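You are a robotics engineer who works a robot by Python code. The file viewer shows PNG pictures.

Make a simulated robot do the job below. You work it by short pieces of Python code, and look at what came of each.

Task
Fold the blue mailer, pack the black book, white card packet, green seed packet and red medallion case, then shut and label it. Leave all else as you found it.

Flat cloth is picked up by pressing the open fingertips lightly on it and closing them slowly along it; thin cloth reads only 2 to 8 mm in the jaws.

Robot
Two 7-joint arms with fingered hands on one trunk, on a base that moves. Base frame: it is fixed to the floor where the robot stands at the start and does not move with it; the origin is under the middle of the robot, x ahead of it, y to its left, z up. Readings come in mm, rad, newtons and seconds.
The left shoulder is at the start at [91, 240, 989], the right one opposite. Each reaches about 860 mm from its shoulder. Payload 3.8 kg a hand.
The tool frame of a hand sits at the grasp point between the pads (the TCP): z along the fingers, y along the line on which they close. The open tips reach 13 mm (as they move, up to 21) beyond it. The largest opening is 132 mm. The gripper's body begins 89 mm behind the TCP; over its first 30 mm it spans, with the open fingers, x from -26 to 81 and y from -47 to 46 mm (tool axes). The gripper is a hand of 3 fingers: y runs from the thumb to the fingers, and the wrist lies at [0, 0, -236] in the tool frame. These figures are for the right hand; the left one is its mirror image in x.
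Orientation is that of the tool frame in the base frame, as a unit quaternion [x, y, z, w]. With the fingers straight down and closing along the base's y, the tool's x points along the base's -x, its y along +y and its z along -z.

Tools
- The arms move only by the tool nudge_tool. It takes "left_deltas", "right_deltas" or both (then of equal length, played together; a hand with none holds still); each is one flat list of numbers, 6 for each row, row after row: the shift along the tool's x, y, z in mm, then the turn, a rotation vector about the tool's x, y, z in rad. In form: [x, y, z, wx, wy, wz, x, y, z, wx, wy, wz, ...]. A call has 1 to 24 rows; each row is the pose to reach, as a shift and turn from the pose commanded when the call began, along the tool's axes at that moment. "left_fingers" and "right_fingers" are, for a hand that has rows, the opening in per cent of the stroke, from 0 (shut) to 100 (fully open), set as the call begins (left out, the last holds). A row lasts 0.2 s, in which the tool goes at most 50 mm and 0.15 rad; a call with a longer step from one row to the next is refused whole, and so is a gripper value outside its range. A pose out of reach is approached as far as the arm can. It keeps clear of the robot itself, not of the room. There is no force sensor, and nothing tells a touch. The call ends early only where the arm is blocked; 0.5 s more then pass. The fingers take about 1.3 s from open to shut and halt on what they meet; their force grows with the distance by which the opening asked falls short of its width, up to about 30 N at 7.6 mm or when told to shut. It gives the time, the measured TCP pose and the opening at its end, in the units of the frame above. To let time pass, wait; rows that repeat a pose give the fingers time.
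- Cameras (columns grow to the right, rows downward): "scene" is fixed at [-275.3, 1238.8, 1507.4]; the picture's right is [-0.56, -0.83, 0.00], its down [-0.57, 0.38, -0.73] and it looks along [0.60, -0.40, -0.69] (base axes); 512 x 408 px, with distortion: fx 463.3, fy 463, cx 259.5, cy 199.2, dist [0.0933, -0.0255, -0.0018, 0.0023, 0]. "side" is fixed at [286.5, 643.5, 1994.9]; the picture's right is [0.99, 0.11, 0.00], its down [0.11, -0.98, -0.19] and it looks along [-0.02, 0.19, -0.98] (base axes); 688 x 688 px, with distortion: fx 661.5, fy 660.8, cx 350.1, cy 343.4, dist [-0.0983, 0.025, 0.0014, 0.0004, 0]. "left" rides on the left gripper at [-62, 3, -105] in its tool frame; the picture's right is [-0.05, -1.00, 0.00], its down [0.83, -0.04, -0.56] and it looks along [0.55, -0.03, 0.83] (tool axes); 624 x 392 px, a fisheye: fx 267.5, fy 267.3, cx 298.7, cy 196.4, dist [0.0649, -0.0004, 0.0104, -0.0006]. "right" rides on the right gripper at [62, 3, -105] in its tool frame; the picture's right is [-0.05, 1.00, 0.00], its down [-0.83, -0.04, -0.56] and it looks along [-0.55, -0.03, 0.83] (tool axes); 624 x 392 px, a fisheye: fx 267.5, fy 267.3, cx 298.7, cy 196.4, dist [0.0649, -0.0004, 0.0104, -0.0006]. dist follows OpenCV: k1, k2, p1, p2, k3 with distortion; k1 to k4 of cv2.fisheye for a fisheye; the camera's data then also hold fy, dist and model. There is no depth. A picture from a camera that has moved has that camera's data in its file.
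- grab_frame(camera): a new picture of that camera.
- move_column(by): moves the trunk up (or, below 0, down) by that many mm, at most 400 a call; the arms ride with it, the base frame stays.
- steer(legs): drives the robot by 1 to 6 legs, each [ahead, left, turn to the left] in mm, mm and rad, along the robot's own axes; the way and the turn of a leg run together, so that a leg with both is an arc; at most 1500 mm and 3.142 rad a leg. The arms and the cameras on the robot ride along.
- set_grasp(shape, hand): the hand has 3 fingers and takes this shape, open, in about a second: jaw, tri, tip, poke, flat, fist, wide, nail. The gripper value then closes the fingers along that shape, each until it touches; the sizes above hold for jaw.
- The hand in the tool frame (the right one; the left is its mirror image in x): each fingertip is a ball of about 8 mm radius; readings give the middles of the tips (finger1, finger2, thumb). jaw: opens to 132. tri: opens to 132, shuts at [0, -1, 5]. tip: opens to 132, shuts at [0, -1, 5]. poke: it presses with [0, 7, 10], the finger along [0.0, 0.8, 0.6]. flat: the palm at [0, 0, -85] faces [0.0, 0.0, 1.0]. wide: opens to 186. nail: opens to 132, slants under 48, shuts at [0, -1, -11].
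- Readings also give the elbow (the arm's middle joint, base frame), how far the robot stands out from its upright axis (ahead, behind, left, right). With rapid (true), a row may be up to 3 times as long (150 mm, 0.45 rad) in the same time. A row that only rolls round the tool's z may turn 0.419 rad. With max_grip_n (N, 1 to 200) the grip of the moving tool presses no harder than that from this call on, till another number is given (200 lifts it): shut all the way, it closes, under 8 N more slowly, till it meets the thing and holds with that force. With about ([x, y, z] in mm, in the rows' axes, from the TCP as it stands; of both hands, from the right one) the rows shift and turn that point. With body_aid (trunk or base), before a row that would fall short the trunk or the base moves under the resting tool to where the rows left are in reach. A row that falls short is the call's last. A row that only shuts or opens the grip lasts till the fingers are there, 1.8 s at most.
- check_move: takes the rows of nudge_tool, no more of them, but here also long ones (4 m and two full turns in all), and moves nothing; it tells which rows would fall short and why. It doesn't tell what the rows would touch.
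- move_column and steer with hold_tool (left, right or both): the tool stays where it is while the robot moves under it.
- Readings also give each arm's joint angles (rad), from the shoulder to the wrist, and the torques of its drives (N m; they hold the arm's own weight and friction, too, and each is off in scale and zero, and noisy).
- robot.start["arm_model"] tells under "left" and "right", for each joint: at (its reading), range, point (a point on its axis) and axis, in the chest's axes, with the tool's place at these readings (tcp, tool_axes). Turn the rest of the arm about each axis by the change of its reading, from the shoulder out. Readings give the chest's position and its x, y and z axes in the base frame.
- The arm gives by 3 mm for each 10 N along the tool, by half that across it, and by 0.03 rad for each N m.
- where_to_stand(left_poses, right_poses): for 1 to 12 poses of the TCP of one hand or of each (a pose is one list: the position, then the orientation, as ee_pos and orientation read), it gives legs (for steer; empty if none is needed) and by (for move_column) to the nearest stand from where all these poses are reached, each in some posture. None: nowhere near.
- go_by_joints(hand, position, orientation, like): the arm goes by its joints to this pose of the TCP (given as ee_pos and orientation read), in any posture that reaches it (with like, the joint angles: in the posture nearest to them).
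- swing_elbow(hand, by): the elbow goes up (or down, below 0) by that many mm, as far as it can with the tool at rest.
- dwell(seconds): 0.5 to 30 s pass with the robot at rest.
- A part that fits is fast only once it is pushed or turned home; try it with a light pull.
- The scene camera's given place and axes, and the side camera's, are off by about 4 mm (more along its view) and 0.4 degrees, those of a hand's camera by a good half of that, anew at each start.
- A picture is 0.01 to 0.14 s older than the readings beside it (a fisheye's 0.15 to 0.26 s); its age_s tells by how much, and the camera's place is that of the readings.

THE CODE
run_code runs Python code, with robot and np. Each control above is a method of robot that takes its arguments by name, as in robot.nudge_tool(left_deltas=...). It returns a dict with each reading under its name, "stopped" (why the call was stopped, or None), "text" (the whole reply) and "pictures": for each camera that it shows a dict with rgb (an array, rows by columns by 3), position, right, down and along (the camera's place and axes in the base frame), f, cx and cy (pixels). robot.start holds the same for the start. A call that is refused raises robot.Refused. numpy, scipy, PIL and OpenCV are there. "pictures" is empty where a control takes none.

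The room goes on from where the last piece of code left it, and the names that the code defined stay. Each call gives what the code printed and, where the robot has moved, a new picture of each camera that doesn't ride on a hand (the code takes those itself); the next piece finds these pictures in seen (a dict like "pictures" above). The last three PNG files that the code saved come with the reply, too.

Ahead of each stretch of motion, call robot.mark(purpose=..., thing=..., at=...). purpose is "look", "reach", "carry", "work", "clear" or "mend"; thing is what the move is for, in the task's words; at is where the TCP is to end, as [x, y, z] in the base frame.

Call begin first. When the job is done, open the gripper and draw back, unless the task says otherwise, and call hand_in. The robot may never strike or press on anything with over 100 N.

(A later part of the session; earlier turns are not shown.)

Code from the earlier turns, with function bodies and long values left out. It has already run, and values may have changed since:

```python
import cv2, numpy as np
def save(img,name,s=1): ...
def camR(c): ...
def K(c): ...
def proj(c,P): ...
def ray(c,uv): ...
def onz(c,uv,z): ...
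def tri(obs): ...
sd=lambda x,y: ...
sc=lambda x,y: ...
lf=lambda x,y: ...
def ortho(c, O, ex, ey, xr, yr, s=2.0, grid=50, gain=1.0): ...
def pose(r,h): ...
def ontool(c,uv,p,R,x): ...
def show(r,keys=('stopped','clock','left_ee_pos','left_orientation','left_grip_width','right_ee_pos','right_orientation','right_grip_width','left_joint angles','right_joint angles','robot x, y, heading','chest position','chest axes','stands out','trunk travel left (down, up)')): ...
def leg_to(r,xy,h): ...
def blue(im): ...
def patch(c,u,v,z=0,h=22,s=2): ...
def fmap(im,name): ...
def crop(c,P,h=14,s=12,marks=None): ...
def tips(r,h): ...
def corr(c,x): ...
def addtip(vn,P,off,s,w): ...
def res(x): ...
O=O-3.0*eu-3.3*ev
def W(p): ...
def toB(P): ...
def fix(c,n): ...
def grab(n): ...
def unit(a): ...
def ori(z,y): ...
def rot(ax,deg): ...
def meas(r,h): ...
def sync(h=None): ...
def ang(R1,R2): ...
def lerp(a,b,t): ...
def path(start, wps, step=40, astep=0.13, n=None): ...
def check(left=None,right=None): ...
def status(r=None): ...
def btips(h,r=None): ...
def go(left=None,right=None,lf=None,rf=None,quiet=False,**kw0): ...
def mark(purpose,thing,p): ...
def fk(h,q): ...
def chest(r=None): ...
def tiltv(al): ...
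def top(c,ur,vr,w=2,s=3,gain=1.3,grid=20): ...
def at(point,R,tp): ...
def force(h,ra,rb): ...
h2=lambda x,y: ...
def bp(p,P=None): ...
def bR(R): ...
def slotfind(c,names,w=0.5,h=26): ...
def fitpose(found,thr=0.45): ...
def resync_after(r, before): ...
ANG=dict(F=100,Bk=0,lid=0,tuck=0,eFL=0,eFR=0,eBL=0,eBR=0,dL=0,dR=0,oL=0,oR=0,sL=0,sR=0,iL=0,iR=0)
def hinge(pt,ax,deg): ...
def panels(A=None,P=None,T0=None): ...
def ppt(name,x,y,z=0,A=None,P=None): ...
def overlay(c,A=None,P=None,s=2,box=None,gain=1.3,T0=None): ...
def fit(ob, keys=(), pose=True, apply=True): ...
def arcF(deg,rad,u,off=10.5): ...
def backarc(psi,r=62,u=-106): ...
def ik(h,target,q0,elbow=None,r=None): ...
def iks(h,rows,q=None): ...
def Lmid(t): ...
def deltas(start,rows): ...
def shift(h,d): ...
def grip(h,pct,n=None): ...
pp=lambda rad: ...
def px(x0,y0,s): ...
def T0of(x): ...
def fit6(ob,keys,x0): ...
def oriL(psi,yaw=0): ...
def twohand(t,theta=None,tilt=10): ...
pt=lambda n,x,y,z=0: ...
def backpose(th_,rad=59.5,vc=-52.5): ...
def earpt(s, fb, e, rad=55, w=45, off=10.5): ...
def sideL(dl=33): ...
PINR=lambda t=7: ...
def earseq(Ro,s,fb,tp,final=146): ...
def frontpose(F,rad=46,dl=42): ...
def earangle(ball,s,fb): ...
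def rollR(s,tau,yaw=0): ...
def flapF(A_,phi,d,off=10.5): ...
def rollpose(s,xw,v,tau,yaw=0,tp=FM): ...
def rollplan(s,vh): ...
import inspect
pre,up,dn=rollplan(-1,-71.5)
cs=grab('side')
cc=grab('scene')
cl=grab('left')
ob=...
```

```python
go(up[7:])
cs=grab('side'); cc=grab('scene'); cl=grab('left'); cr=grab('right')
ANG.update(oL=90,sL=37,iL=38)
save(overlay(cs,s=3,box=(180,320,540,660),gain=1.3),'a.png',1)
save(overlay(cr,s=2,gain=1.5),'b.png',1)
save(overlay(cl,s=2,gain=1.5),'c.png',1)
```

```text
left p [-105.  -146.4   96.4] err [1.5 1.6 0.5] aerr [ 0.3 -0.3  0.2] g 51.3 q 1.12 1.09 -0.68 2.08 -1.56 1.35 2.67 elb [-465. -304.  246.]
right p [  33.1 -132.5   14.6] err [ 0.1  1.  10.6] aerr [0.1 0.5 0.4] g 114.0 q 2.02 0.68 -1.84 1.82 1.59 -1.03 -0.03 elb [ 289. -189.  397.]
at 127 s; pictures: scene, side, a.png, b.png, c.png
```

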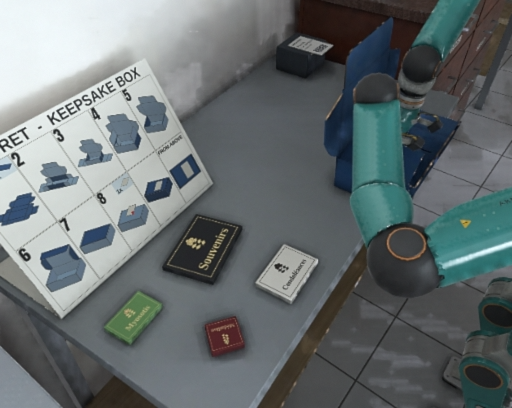

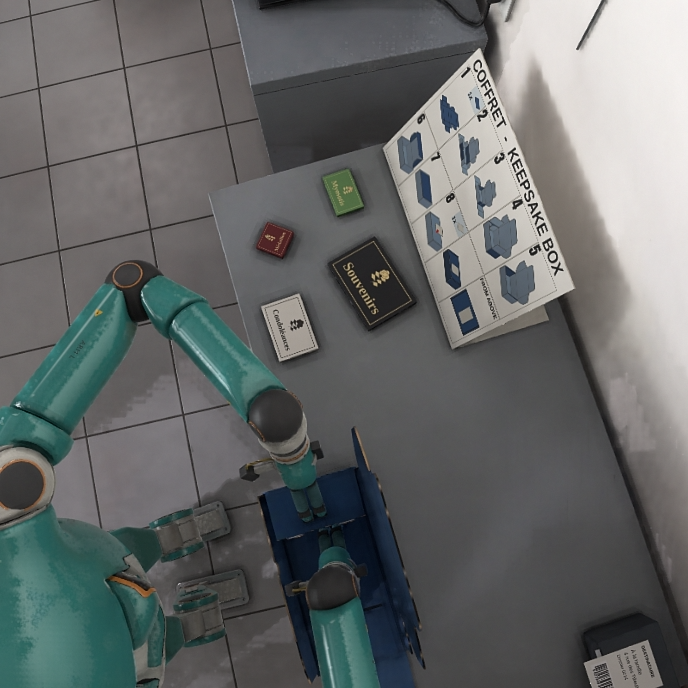

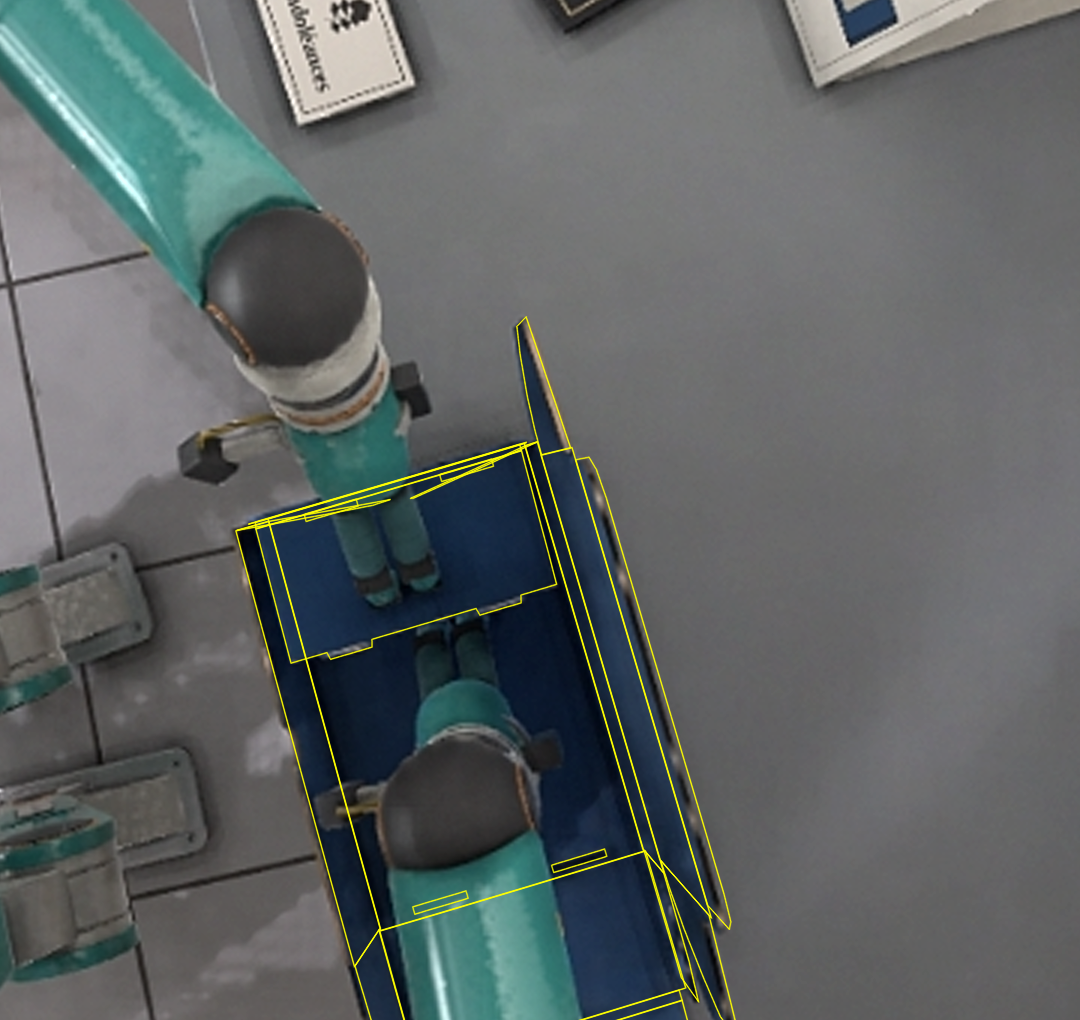

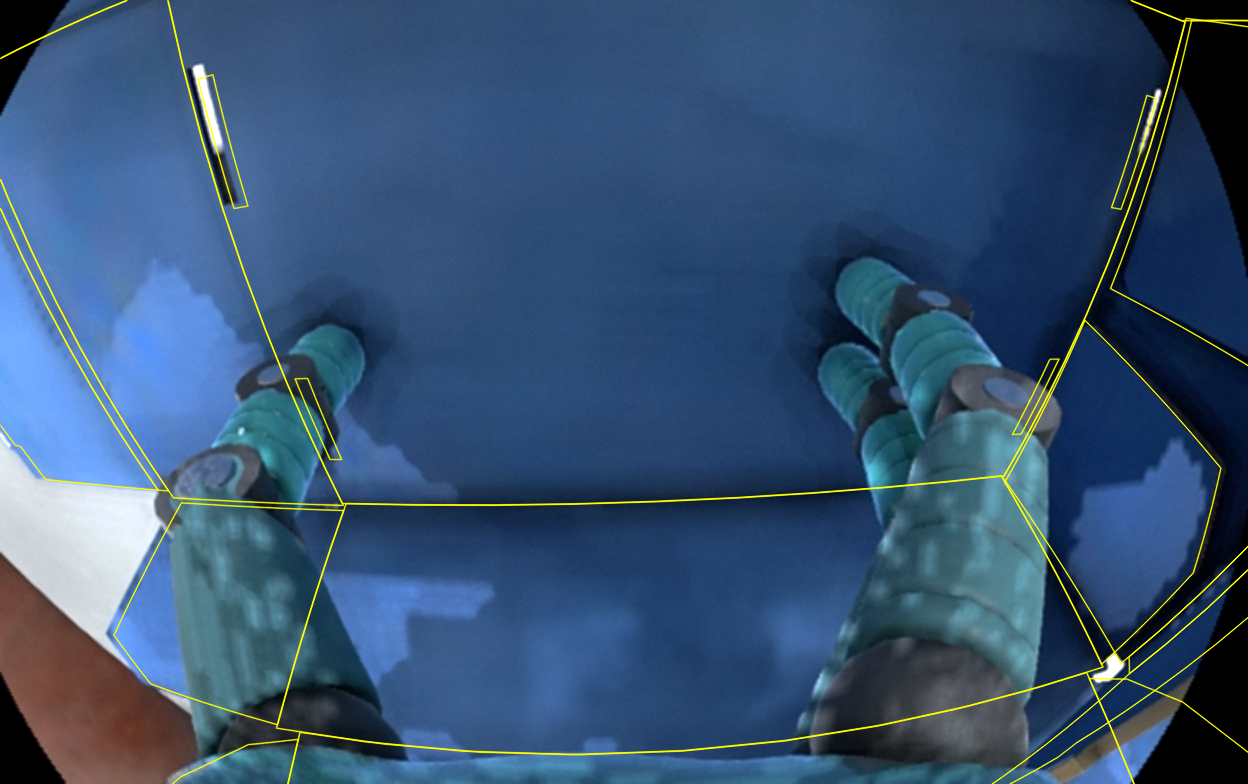

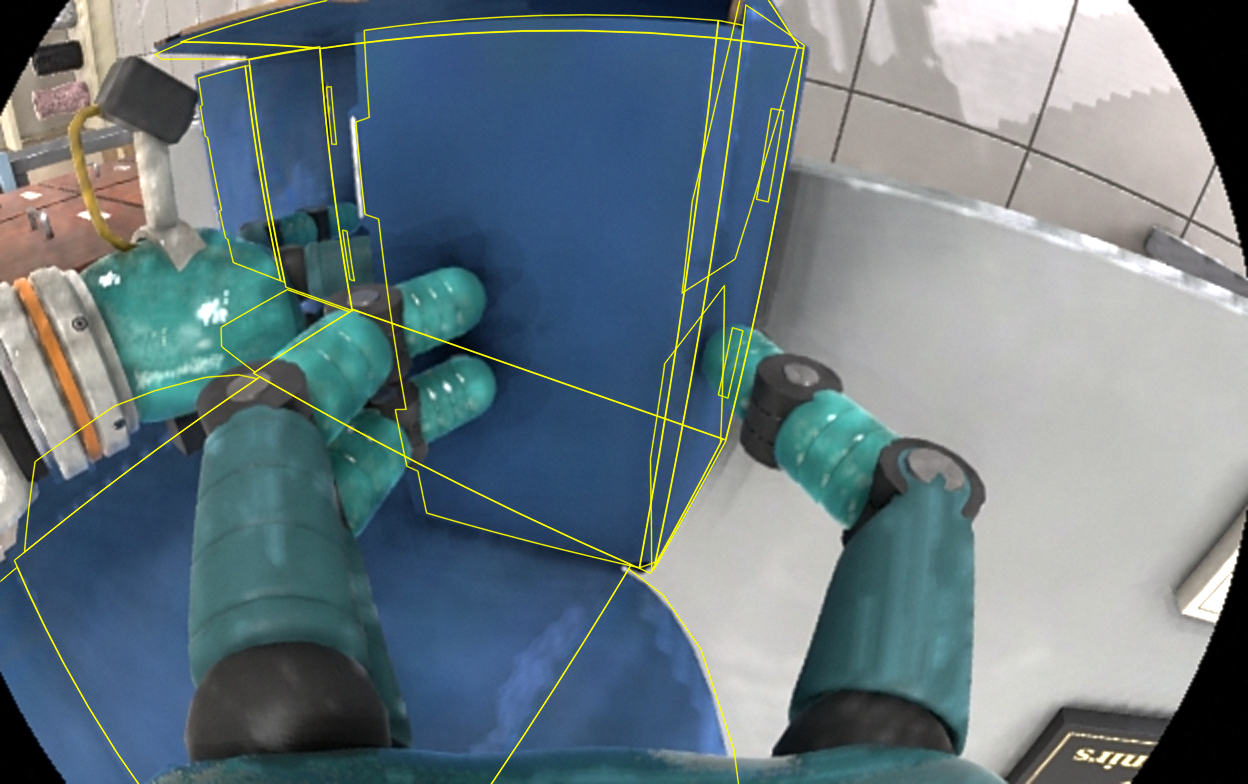

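```python
go(dn)
cs=grab('side'); cl=grab('left'); cr=grab('right')
ANG.update(oL=90,sL=69,iL=69)
save(overlay(cs,s=3,box=(180,320,540,660),gain=1.3),'a.png',1)
save(overlay(cr,s=2,gain=1.5),'b.png',1)
save(overlay(cl,s=2,gain=1.5),'c.png',1)
print(btips('left'))
```

```text
left p [ -98.6 -147.    43.9] err [0.6 1.1 0.8] aerr [ 0.3 -0.2  0.1] g 50.6 q 1.32 0.89 -0.96 2.01 -1.81 1.63 2.89 elb [-401. -246.  240.]
right p [  33.  -132.4   14.4] err [-0.   1.1 10.4] aerr [0.2 0.3 0.2] g 113.6 q 2.02 0.67 -1.84 1.82 1.59 -1.04 -0.03 elb [ 291. -186.  397.]
[[ -65.6 -160.1   40.6]
 [ -65.4 -135.9   41.1]
 [-133.5 -146.3   36.3]]
at 129 s; pictures: scene, side, a.png, b.png, c.png
```

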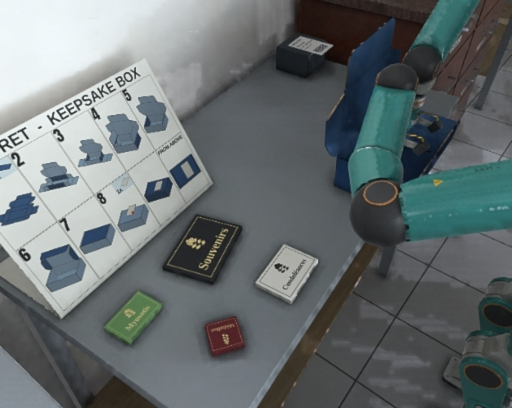

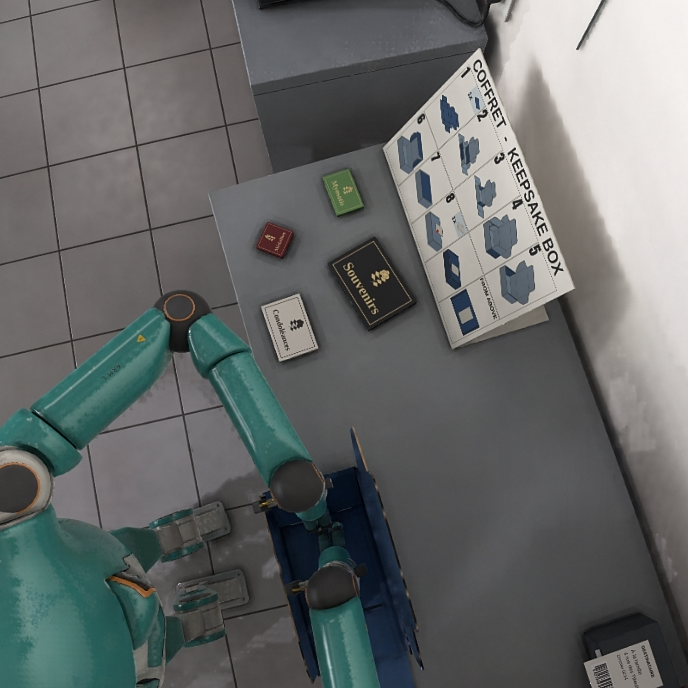

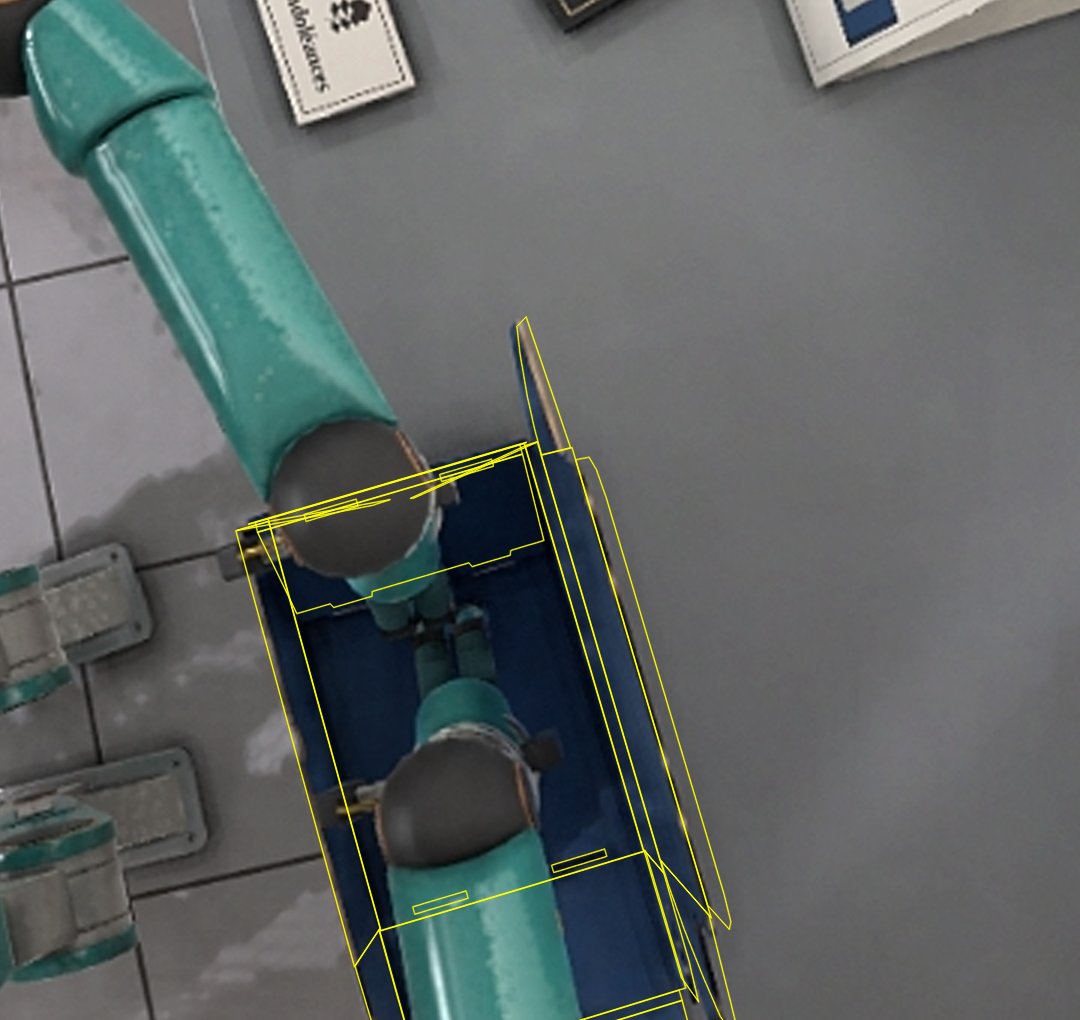

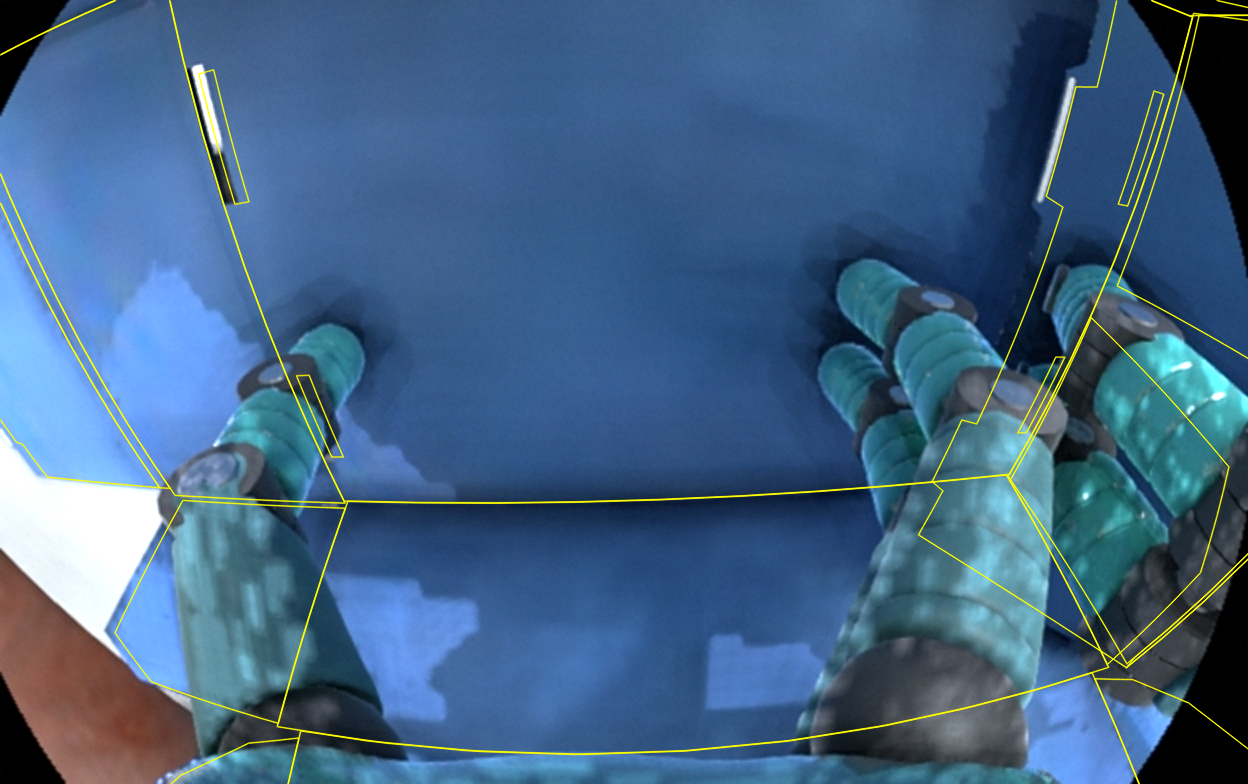

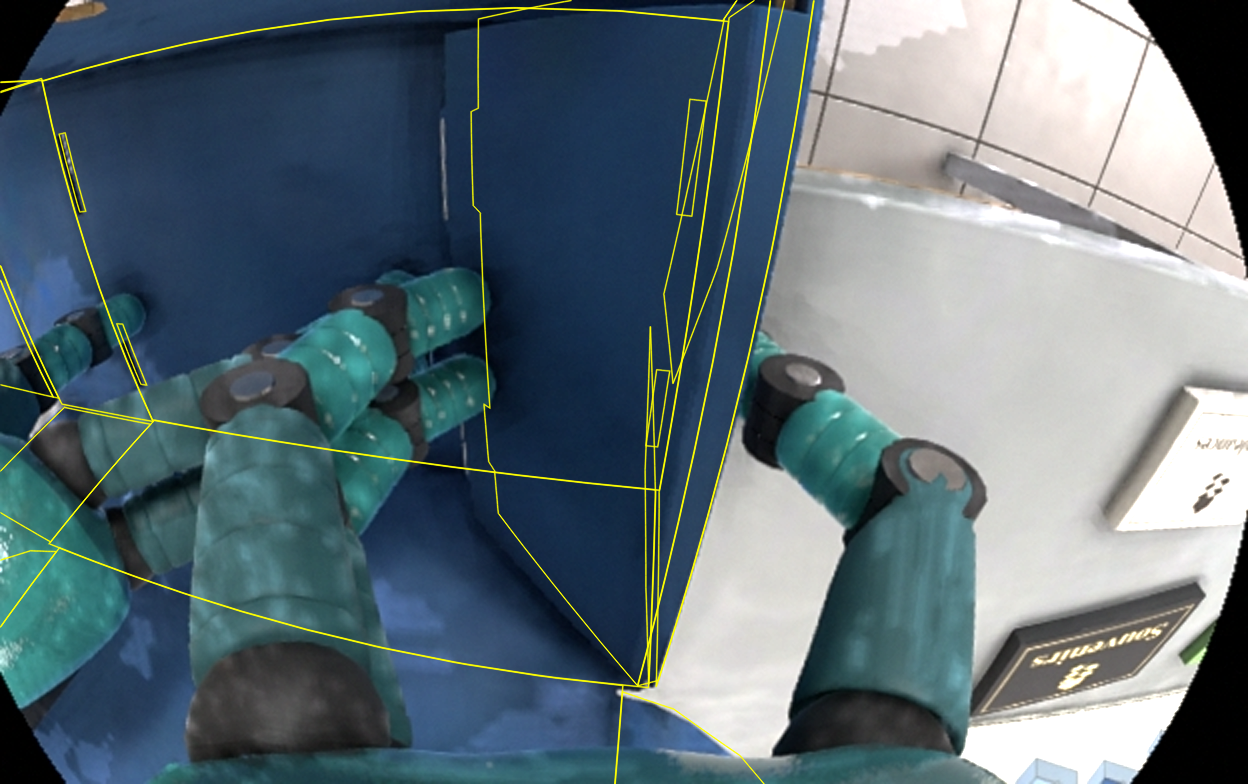

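```python
def sqz(s,pct,tw,tau,x=133,v=-5):
    g=pct*1.32
    return rollpose(s,(x,tw),v,tau,tp=np.array([0,-(g/2+9.4),4.1]))
for pct,tw,tau in ((27,32,3),(16,29,1)):
    r=go([sqz(-1,pct,tw,tau)],lf=pct); print(btips('left'))
cs=grab('side'); cl=grab('left'); cr=grab('right')
ANG.update(oL=90,sL=82,iL=82,F=89,Bk=87)
save(overlay(cs,s=3,box=(180,320,540,660),gain=1.3),'a.png',1)
save(overlay(cr,s=2,gain=1.5),'b.png',1)
save(overlay(cl,s=2,gain=1.5),'c.png',1)
```

```text
left p [-105.3 -146.8   36.7] err [ 0.8  1.2 -0.8] aerr [ 0.4  0.2 -0. ] g 44.9 q 1.33 0.88 -0.98 2.01 -1.83 1.65 2.89 elb [-398. -247.  243.]
right p [  33.5 -132.4   14.4] err [ 0.5  1.1 10.4] aerr [0.1 0.4 0.3] g 113.6 q 2.02 0.67 -1.84 1.82 1.59 -1.03 -0.03 elb [ 287. -188.  398.]
[[ -75.  -159.4   32.8]
 [ -75.  -135.    33.3]
 [-134.1 -146.2   31.7]]
left p [-111.6 -147.8   31.9] err [ 1.6  0.1 -1.5] aerr [ 0.1  0.2 -0. ] g 33.4 q 1.33 0.88 -1.00 2.00 -1.84 1.67 2.89 elb [-397. -244.  241.]
right p [  33.3 -132.3   14.5] err [ 0.3  1.2 10.5] aerr [0.1 0.5 0.4] g 113.7 q 2.02 0.68 -1.84 1.82 1.59 -1.03 -0.03 elb [ 287. -188.  398.]
[[ -87.2 -160.4   26.4]
 [ -87.3 -136.2   27.1]
 [-133.6 -147.1   28.7]]
at 131 s; pictures: scene, side, a.png, b.png, c.png
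```

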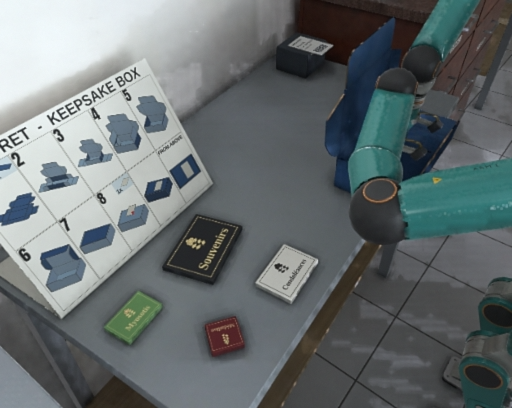

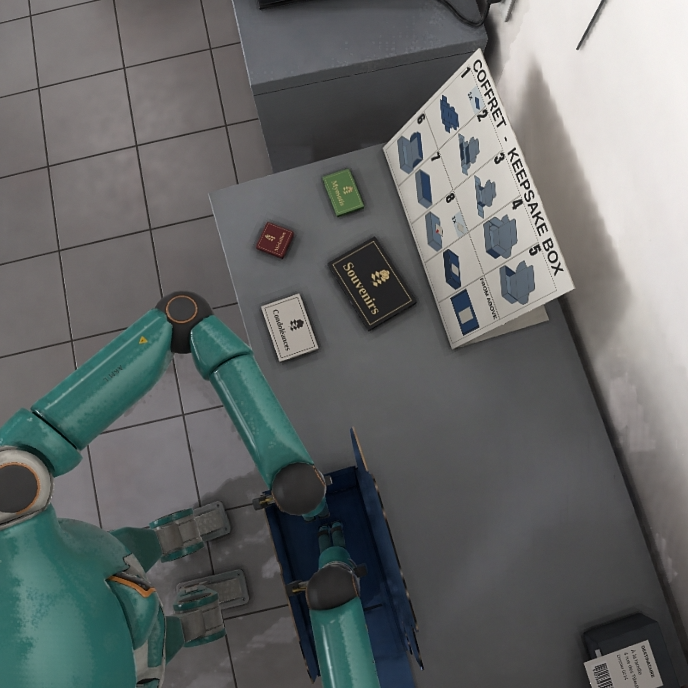

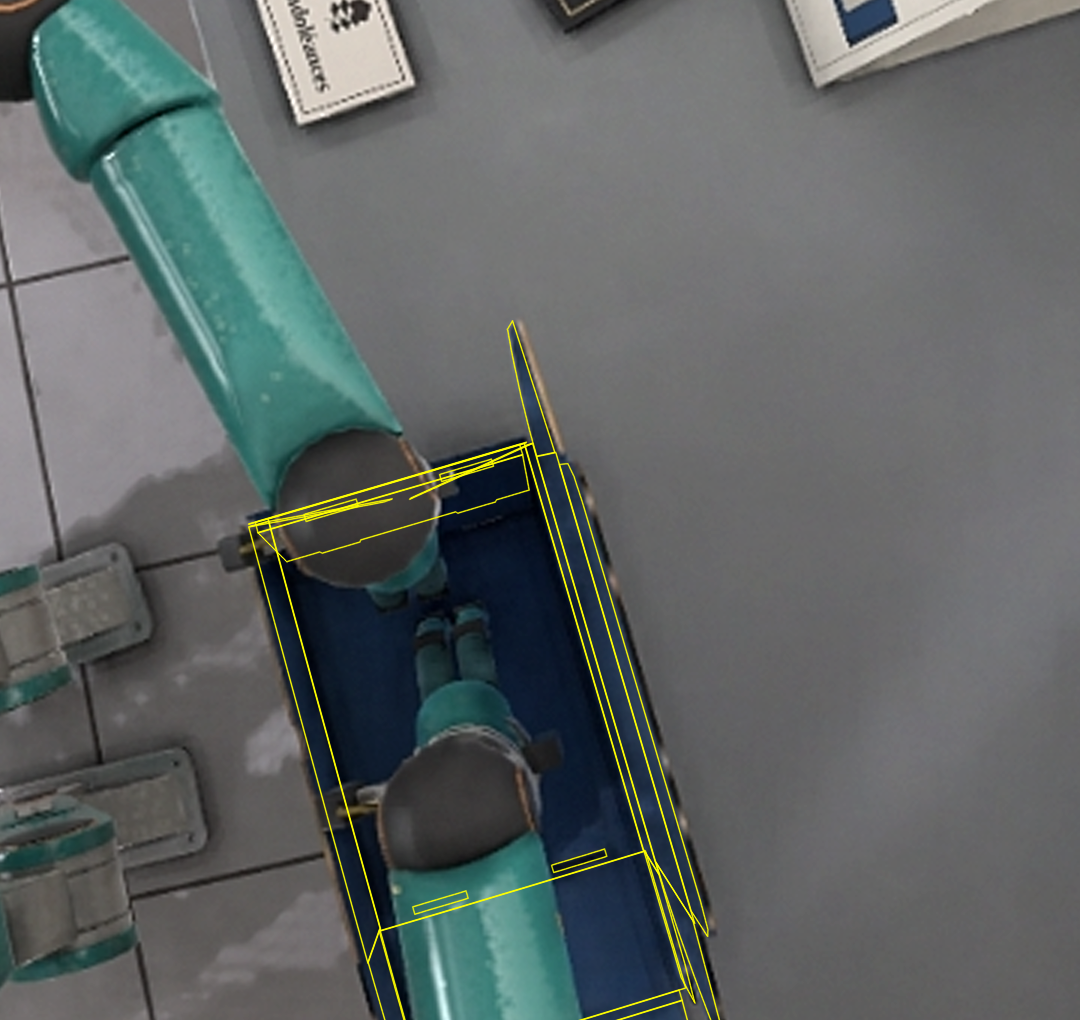

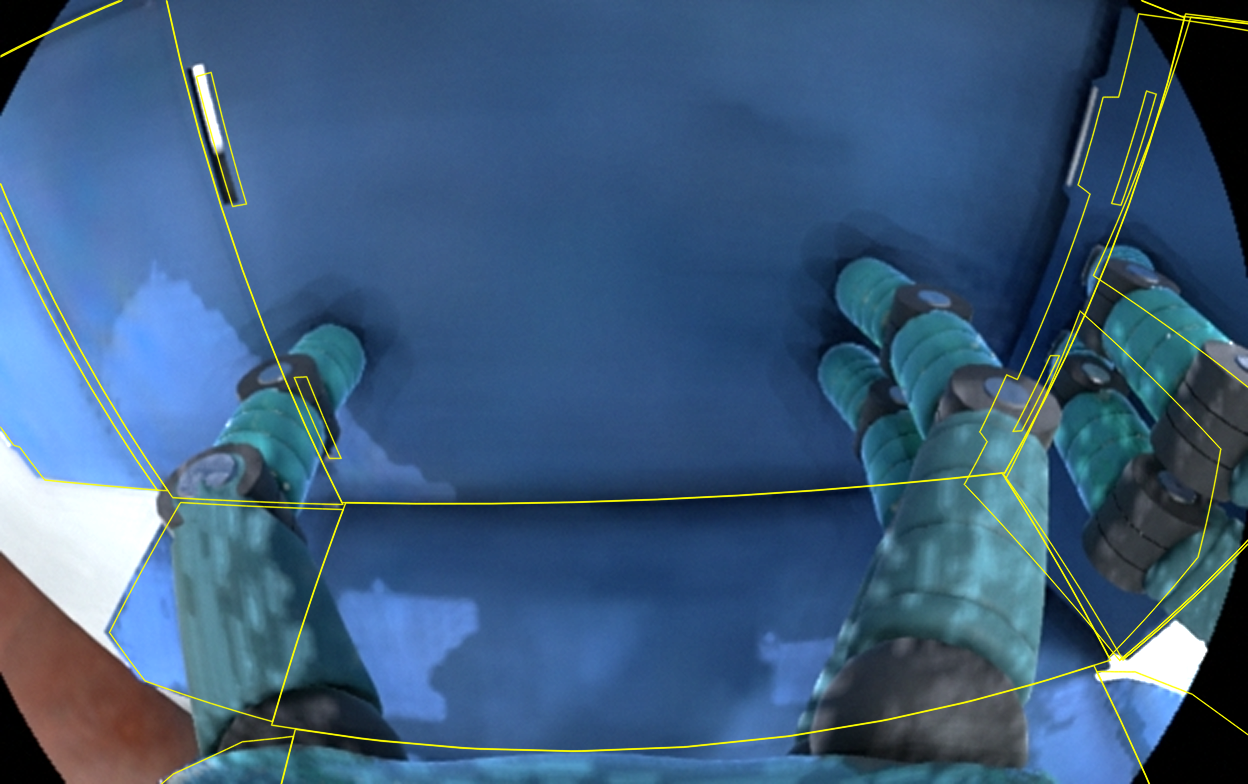

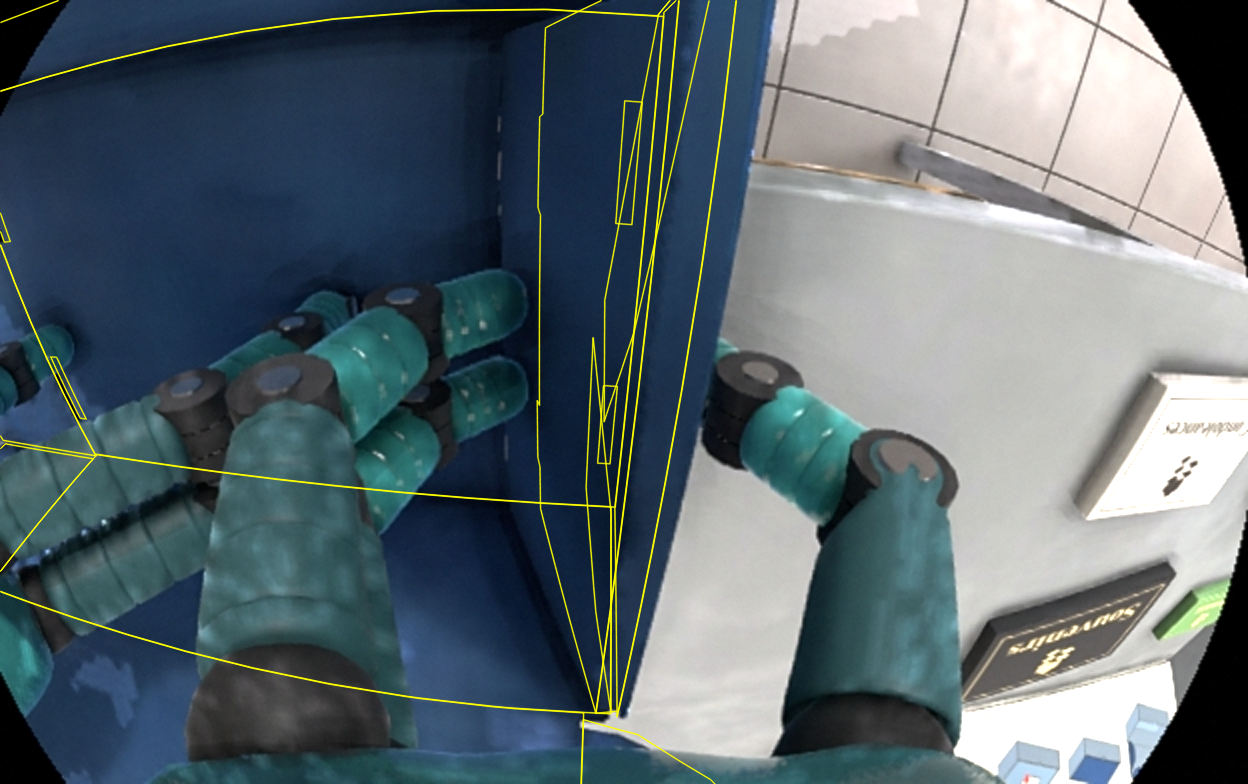

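```python
r=go([sqz(-1,7,29,0,x=133)],lf=0); print(btips('left'))
r=grip('left',0); status(); print(btips('left'))
cs=grab('side'); cl=grab('left'); cr=grab('right')
ANG.update(oL=90,sL=90,iL=90,F=88,Bk=86)
save(overlay(cs,s=3,box=(180,320,540,660),gain=1.3),'a.png',1)
save(np.clip(cr['rgb']*1.7,0,255).astype(np.uint8),'b.png',2)
save(overlay(cl,s=2,gain=1.8),'c.png',1)
```

```text
left p [-114.3 -147.7   34.4] err [4.7 0.1 1.3] aerr [ 0.5 -0.6 -0. ] g 24.4 q 1.33 0.89 -1.00 2.01 -1.84 1.67 2.89 elb [-399. -246.  242.]
right p [  33.1 -132.4   14.7] err [ 0.1  1.1 10.7] aerr [0.1 0.4 0.3] g 114.2 q 2.02 0.67 -1.84 1.82 1.59 -1.03 -0.03 elb [ 287. -186.  397.]
[[ -94.2 -160.4   29.7]
 [ -93.9 -135.8   29. ]
 [-131.  -147.3   31.5]]
grip left None 23.6 [[-12.5, 18.8, 4.7], [11.8, 19.3, 4.4], [0.2, -16.7, 2.7]] 132.3
left p [-114.4 -147.8   34.5] err [4.6 0.1 1.4] aerr [ 0.5 -0.6 -0. ] g 23.6 q 1.33 0.89 -1.00 2.01 -1.84 1.67 2.89 elb [-399. -246.  242.]
right p [  32.7 -132.4   14.8] err [-0.3  1.1 10.8] aerr [0.1 0.4 0.3] g 114.5 q 2.02 0.67 -1.84 1.82 1.59 -1.04 -0.03 elb [ 287. -186.  397.]
[[ -95.7 -160.5   29.9]
 [ -94.9 -136.2   30.4]
 [-131.1 -147.4   31.6]]
at 132 s; pictures: scene, side, a.png, b.png, c.png
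```

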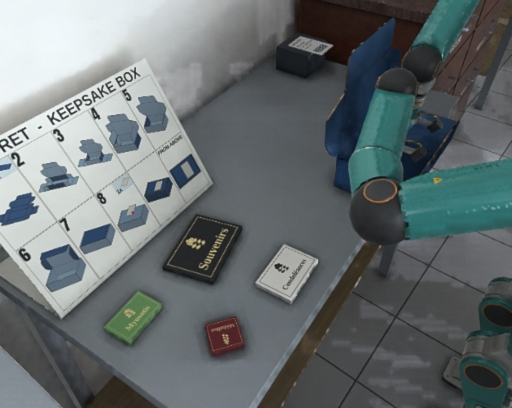

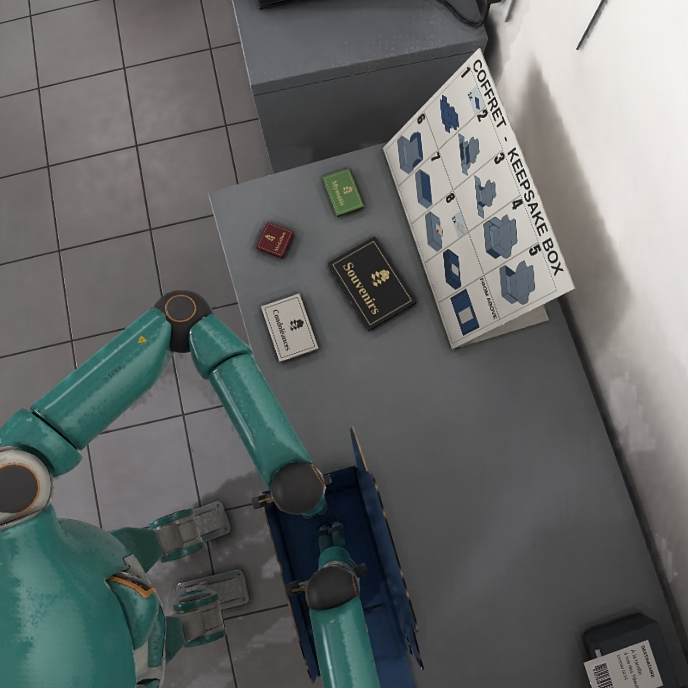

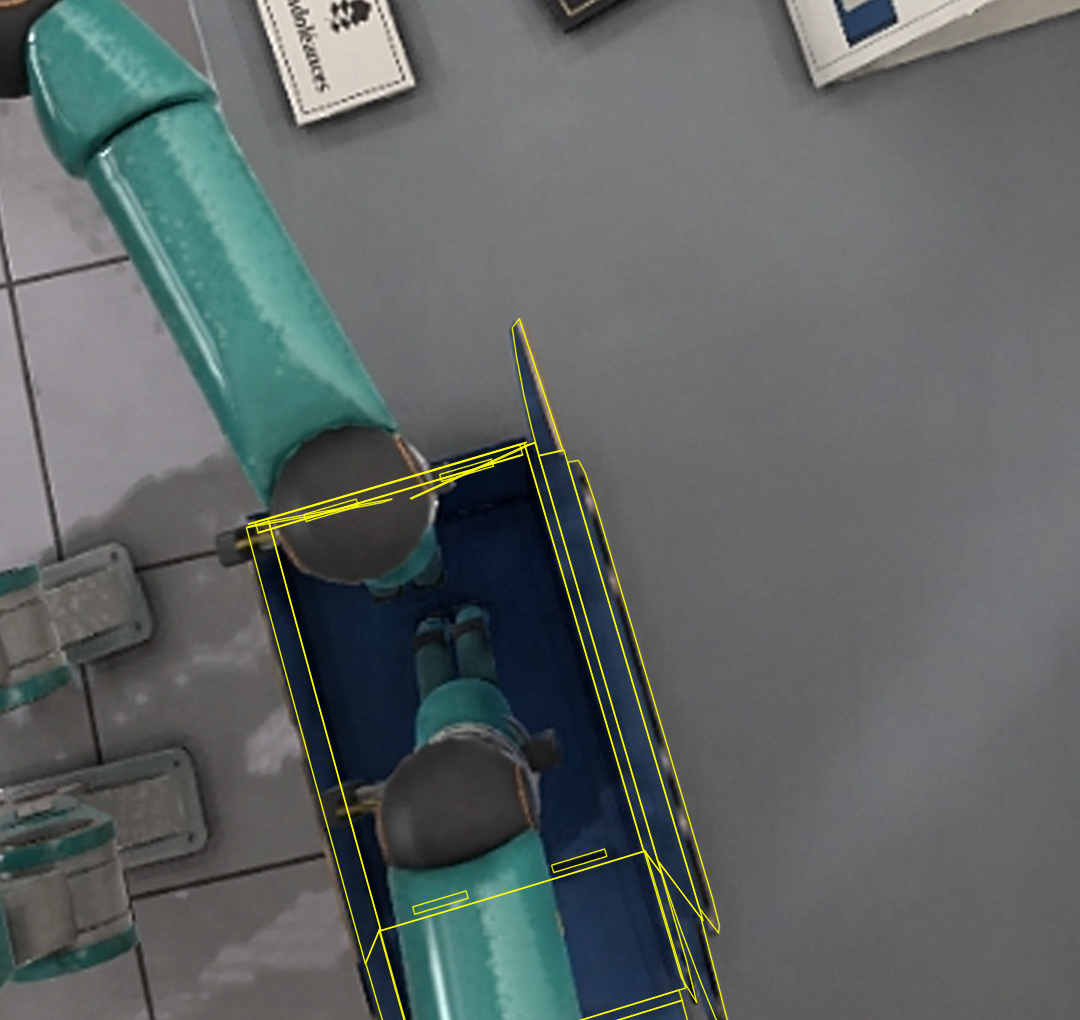

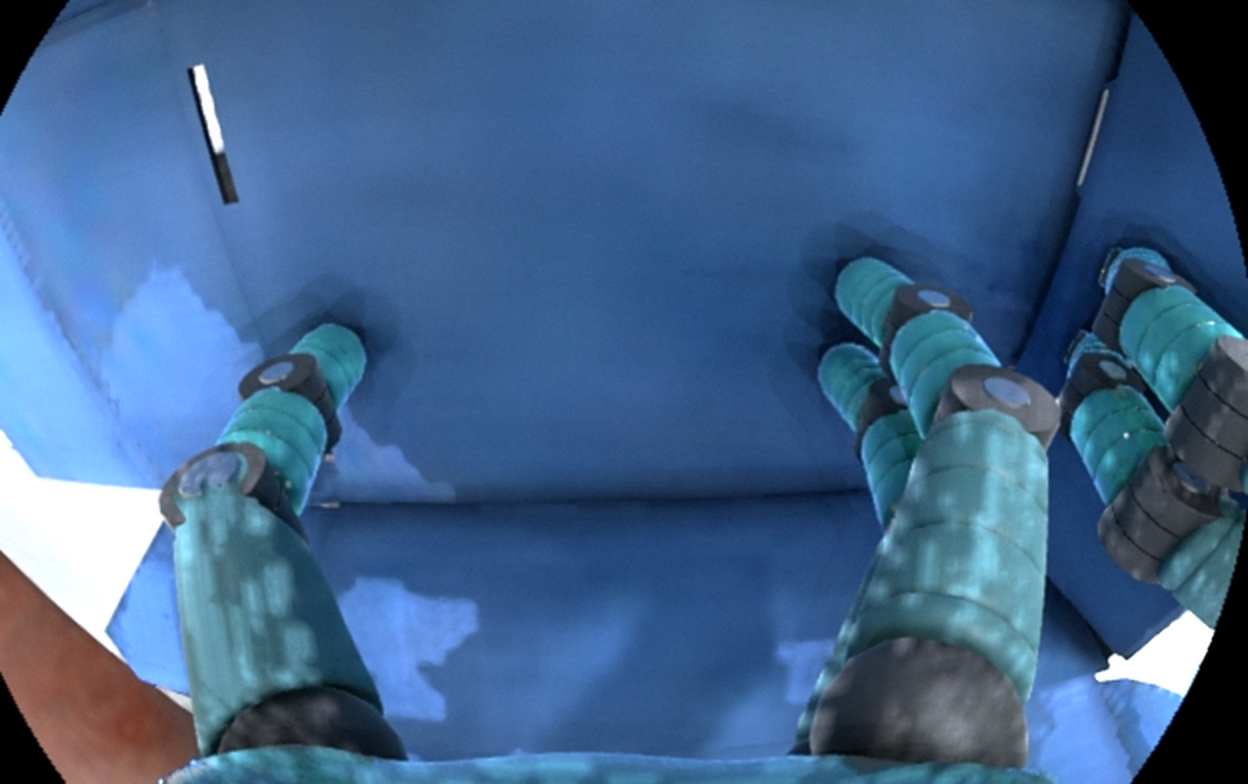

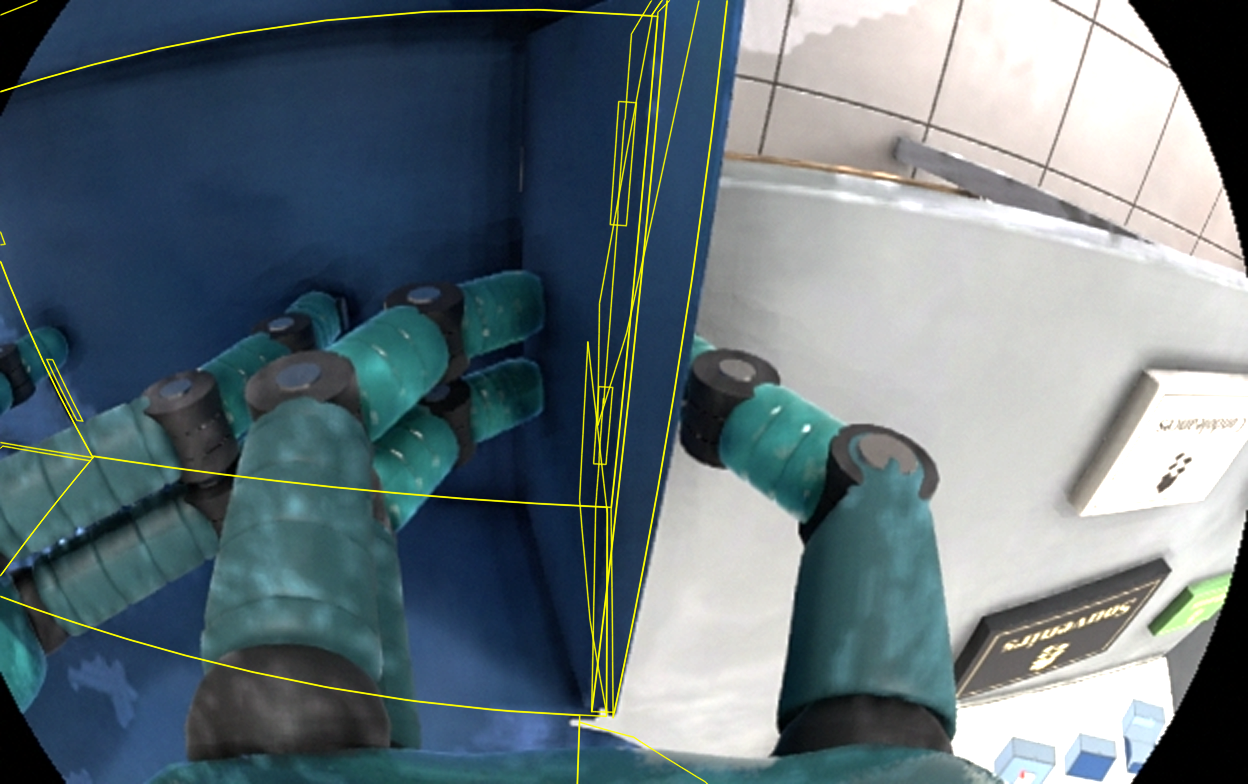

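```python
r=grip('left',0,30); status(); print(btips('left'))
cl=grab('left'); cr=grab('right')
save(np.clip(cr['rgb']*1.7,0,255).astype(np.uint8),'b.png',2)
save(overlay(cl,s=2,gain=1.8),'c.png',1)
```

```text
grip left None 18.9 [[-11.7, 13.1, 2.8], [12.0, 12.6, 2.6], [-0.6, -13.6, 0.7]] 133.1
left p [-119.3 -146.    31.9] err [-0.3  1.8 -1.2] aerr [ 0.4 -0.2  0.2] g 18.9 q 1.33 0.89 -1.00 2.01 -1.84 1.68 2.89 elb [-399. -244.  242.]
right p [  32.7 -132.4   14.3] err [-0.3  1.1 10.3] aerr [0.2 0.4 0.2] g 112.5 q 2.02 0.67 -1.84 1.82 1.59 -1.04 -0.03 elb [ 287. -186.  397.]
[[-106.3 -157.8   29.1]
 [-106.6 -134.1   29.4]
 [-132.9 -146.5   31.1]]
at 133 s; pictures: scene, side, b.png, c.png
```

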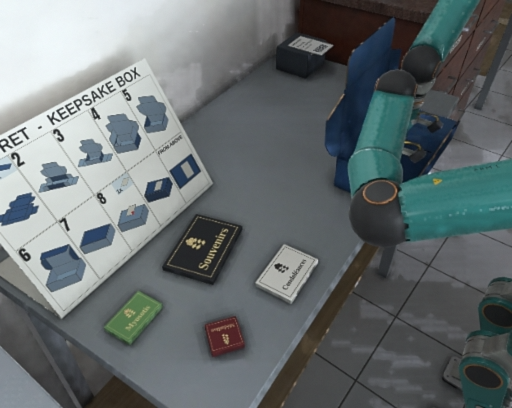

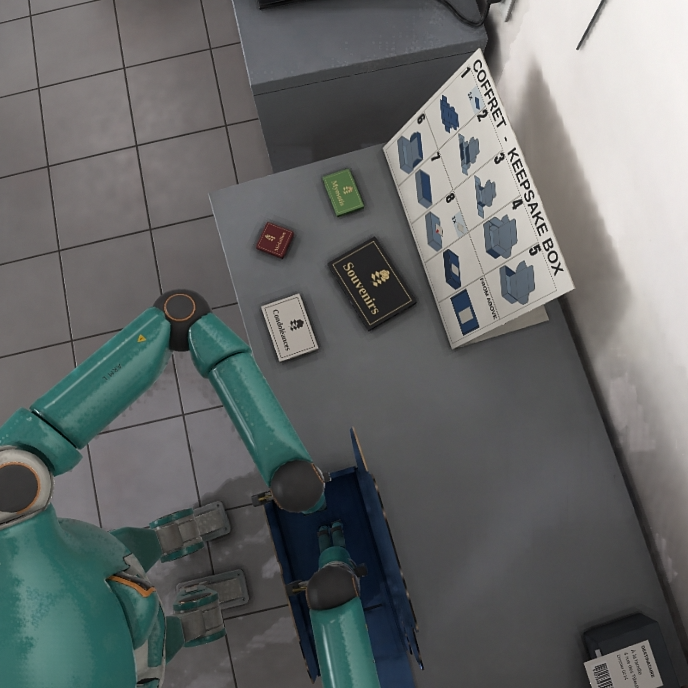

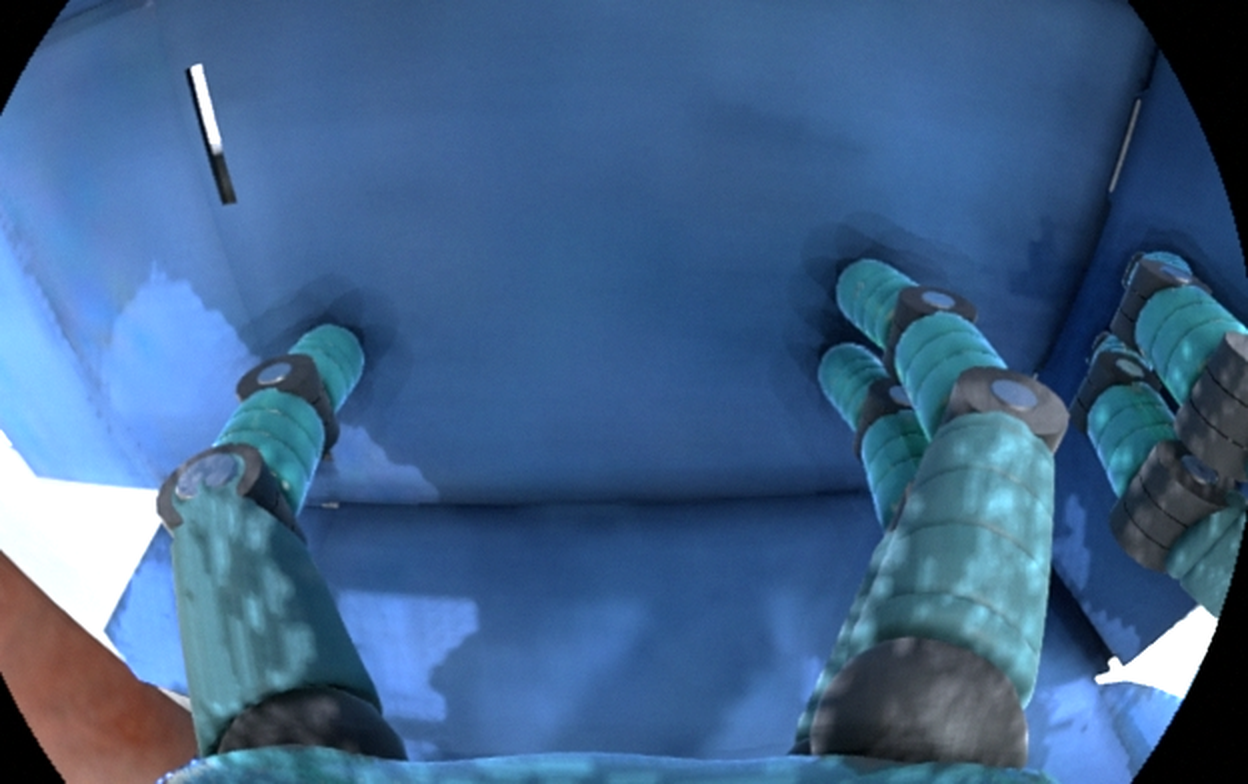

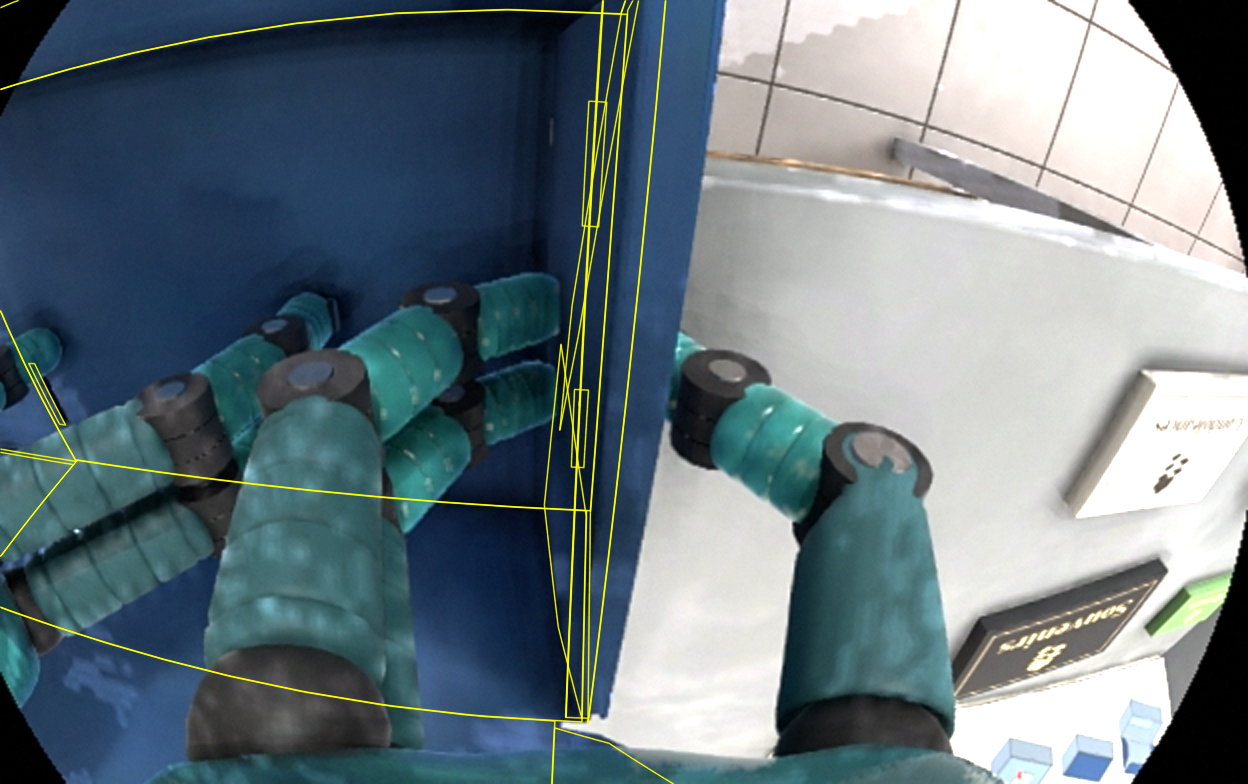

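```python
for uv in [(1138,100),(1112,190)]: print('tab R', toB(onz(cr,h2(*uv),O[2]+1)))
for uv in [(552,120),(551,142),(557,40)]: print('tab L', toB(onz(cl,h2(*uv),O[2]+1)))
for uv in [(194,66),(229,202)]: print('right slot', toB(onz(cr,h2(*uv),O[2]+1)))
print('top back corner', toB(onz(cl,h2(604,718),O[2]+80)), toB(onz(cl,h2(588,718),O[2]+80)), toB(onz(cr,h2(1197,606),O[2]+80)),toB(onz(cl,h2(556,722),O[2]+78)))
cs=grab('side')
im=np.clip(cl['rgb'].astype(float)*2.6,0,255).astype(np.uint8)[0:392,220:400]; save(im,'a.png',3)
im=np.clip(cr['rgb'].astype(float)*2.2,0,255).astype(np.uint8)[0:392,470:624]; save(im,'b.png',3)
save(top(cs,(-170,-40),(-250,-40),w=80,s=5,gain=2.2,grid=10),'c.png',1)
```

```text
tab R [-111.7 -197.7    1. ]
tab R [-112.1 -172.6    1. ]
tab L [-106.4 -195.7    1. ]
tab L [-106.3 -190.2    1. ]
tab L [-107.1 -214.9    1. ]
right slot [ 116.7 -205.7    1. ]
right slot [ 117.7 -172.8    1. ]
top back corner [-125.2  -66.8   80. ] [-121.   -66.6   80. ] [-132.   -87.7   80. ] [-112.4  -57.9   78. ]
at 133 s; pictures: a.png, b.png, c.png
```

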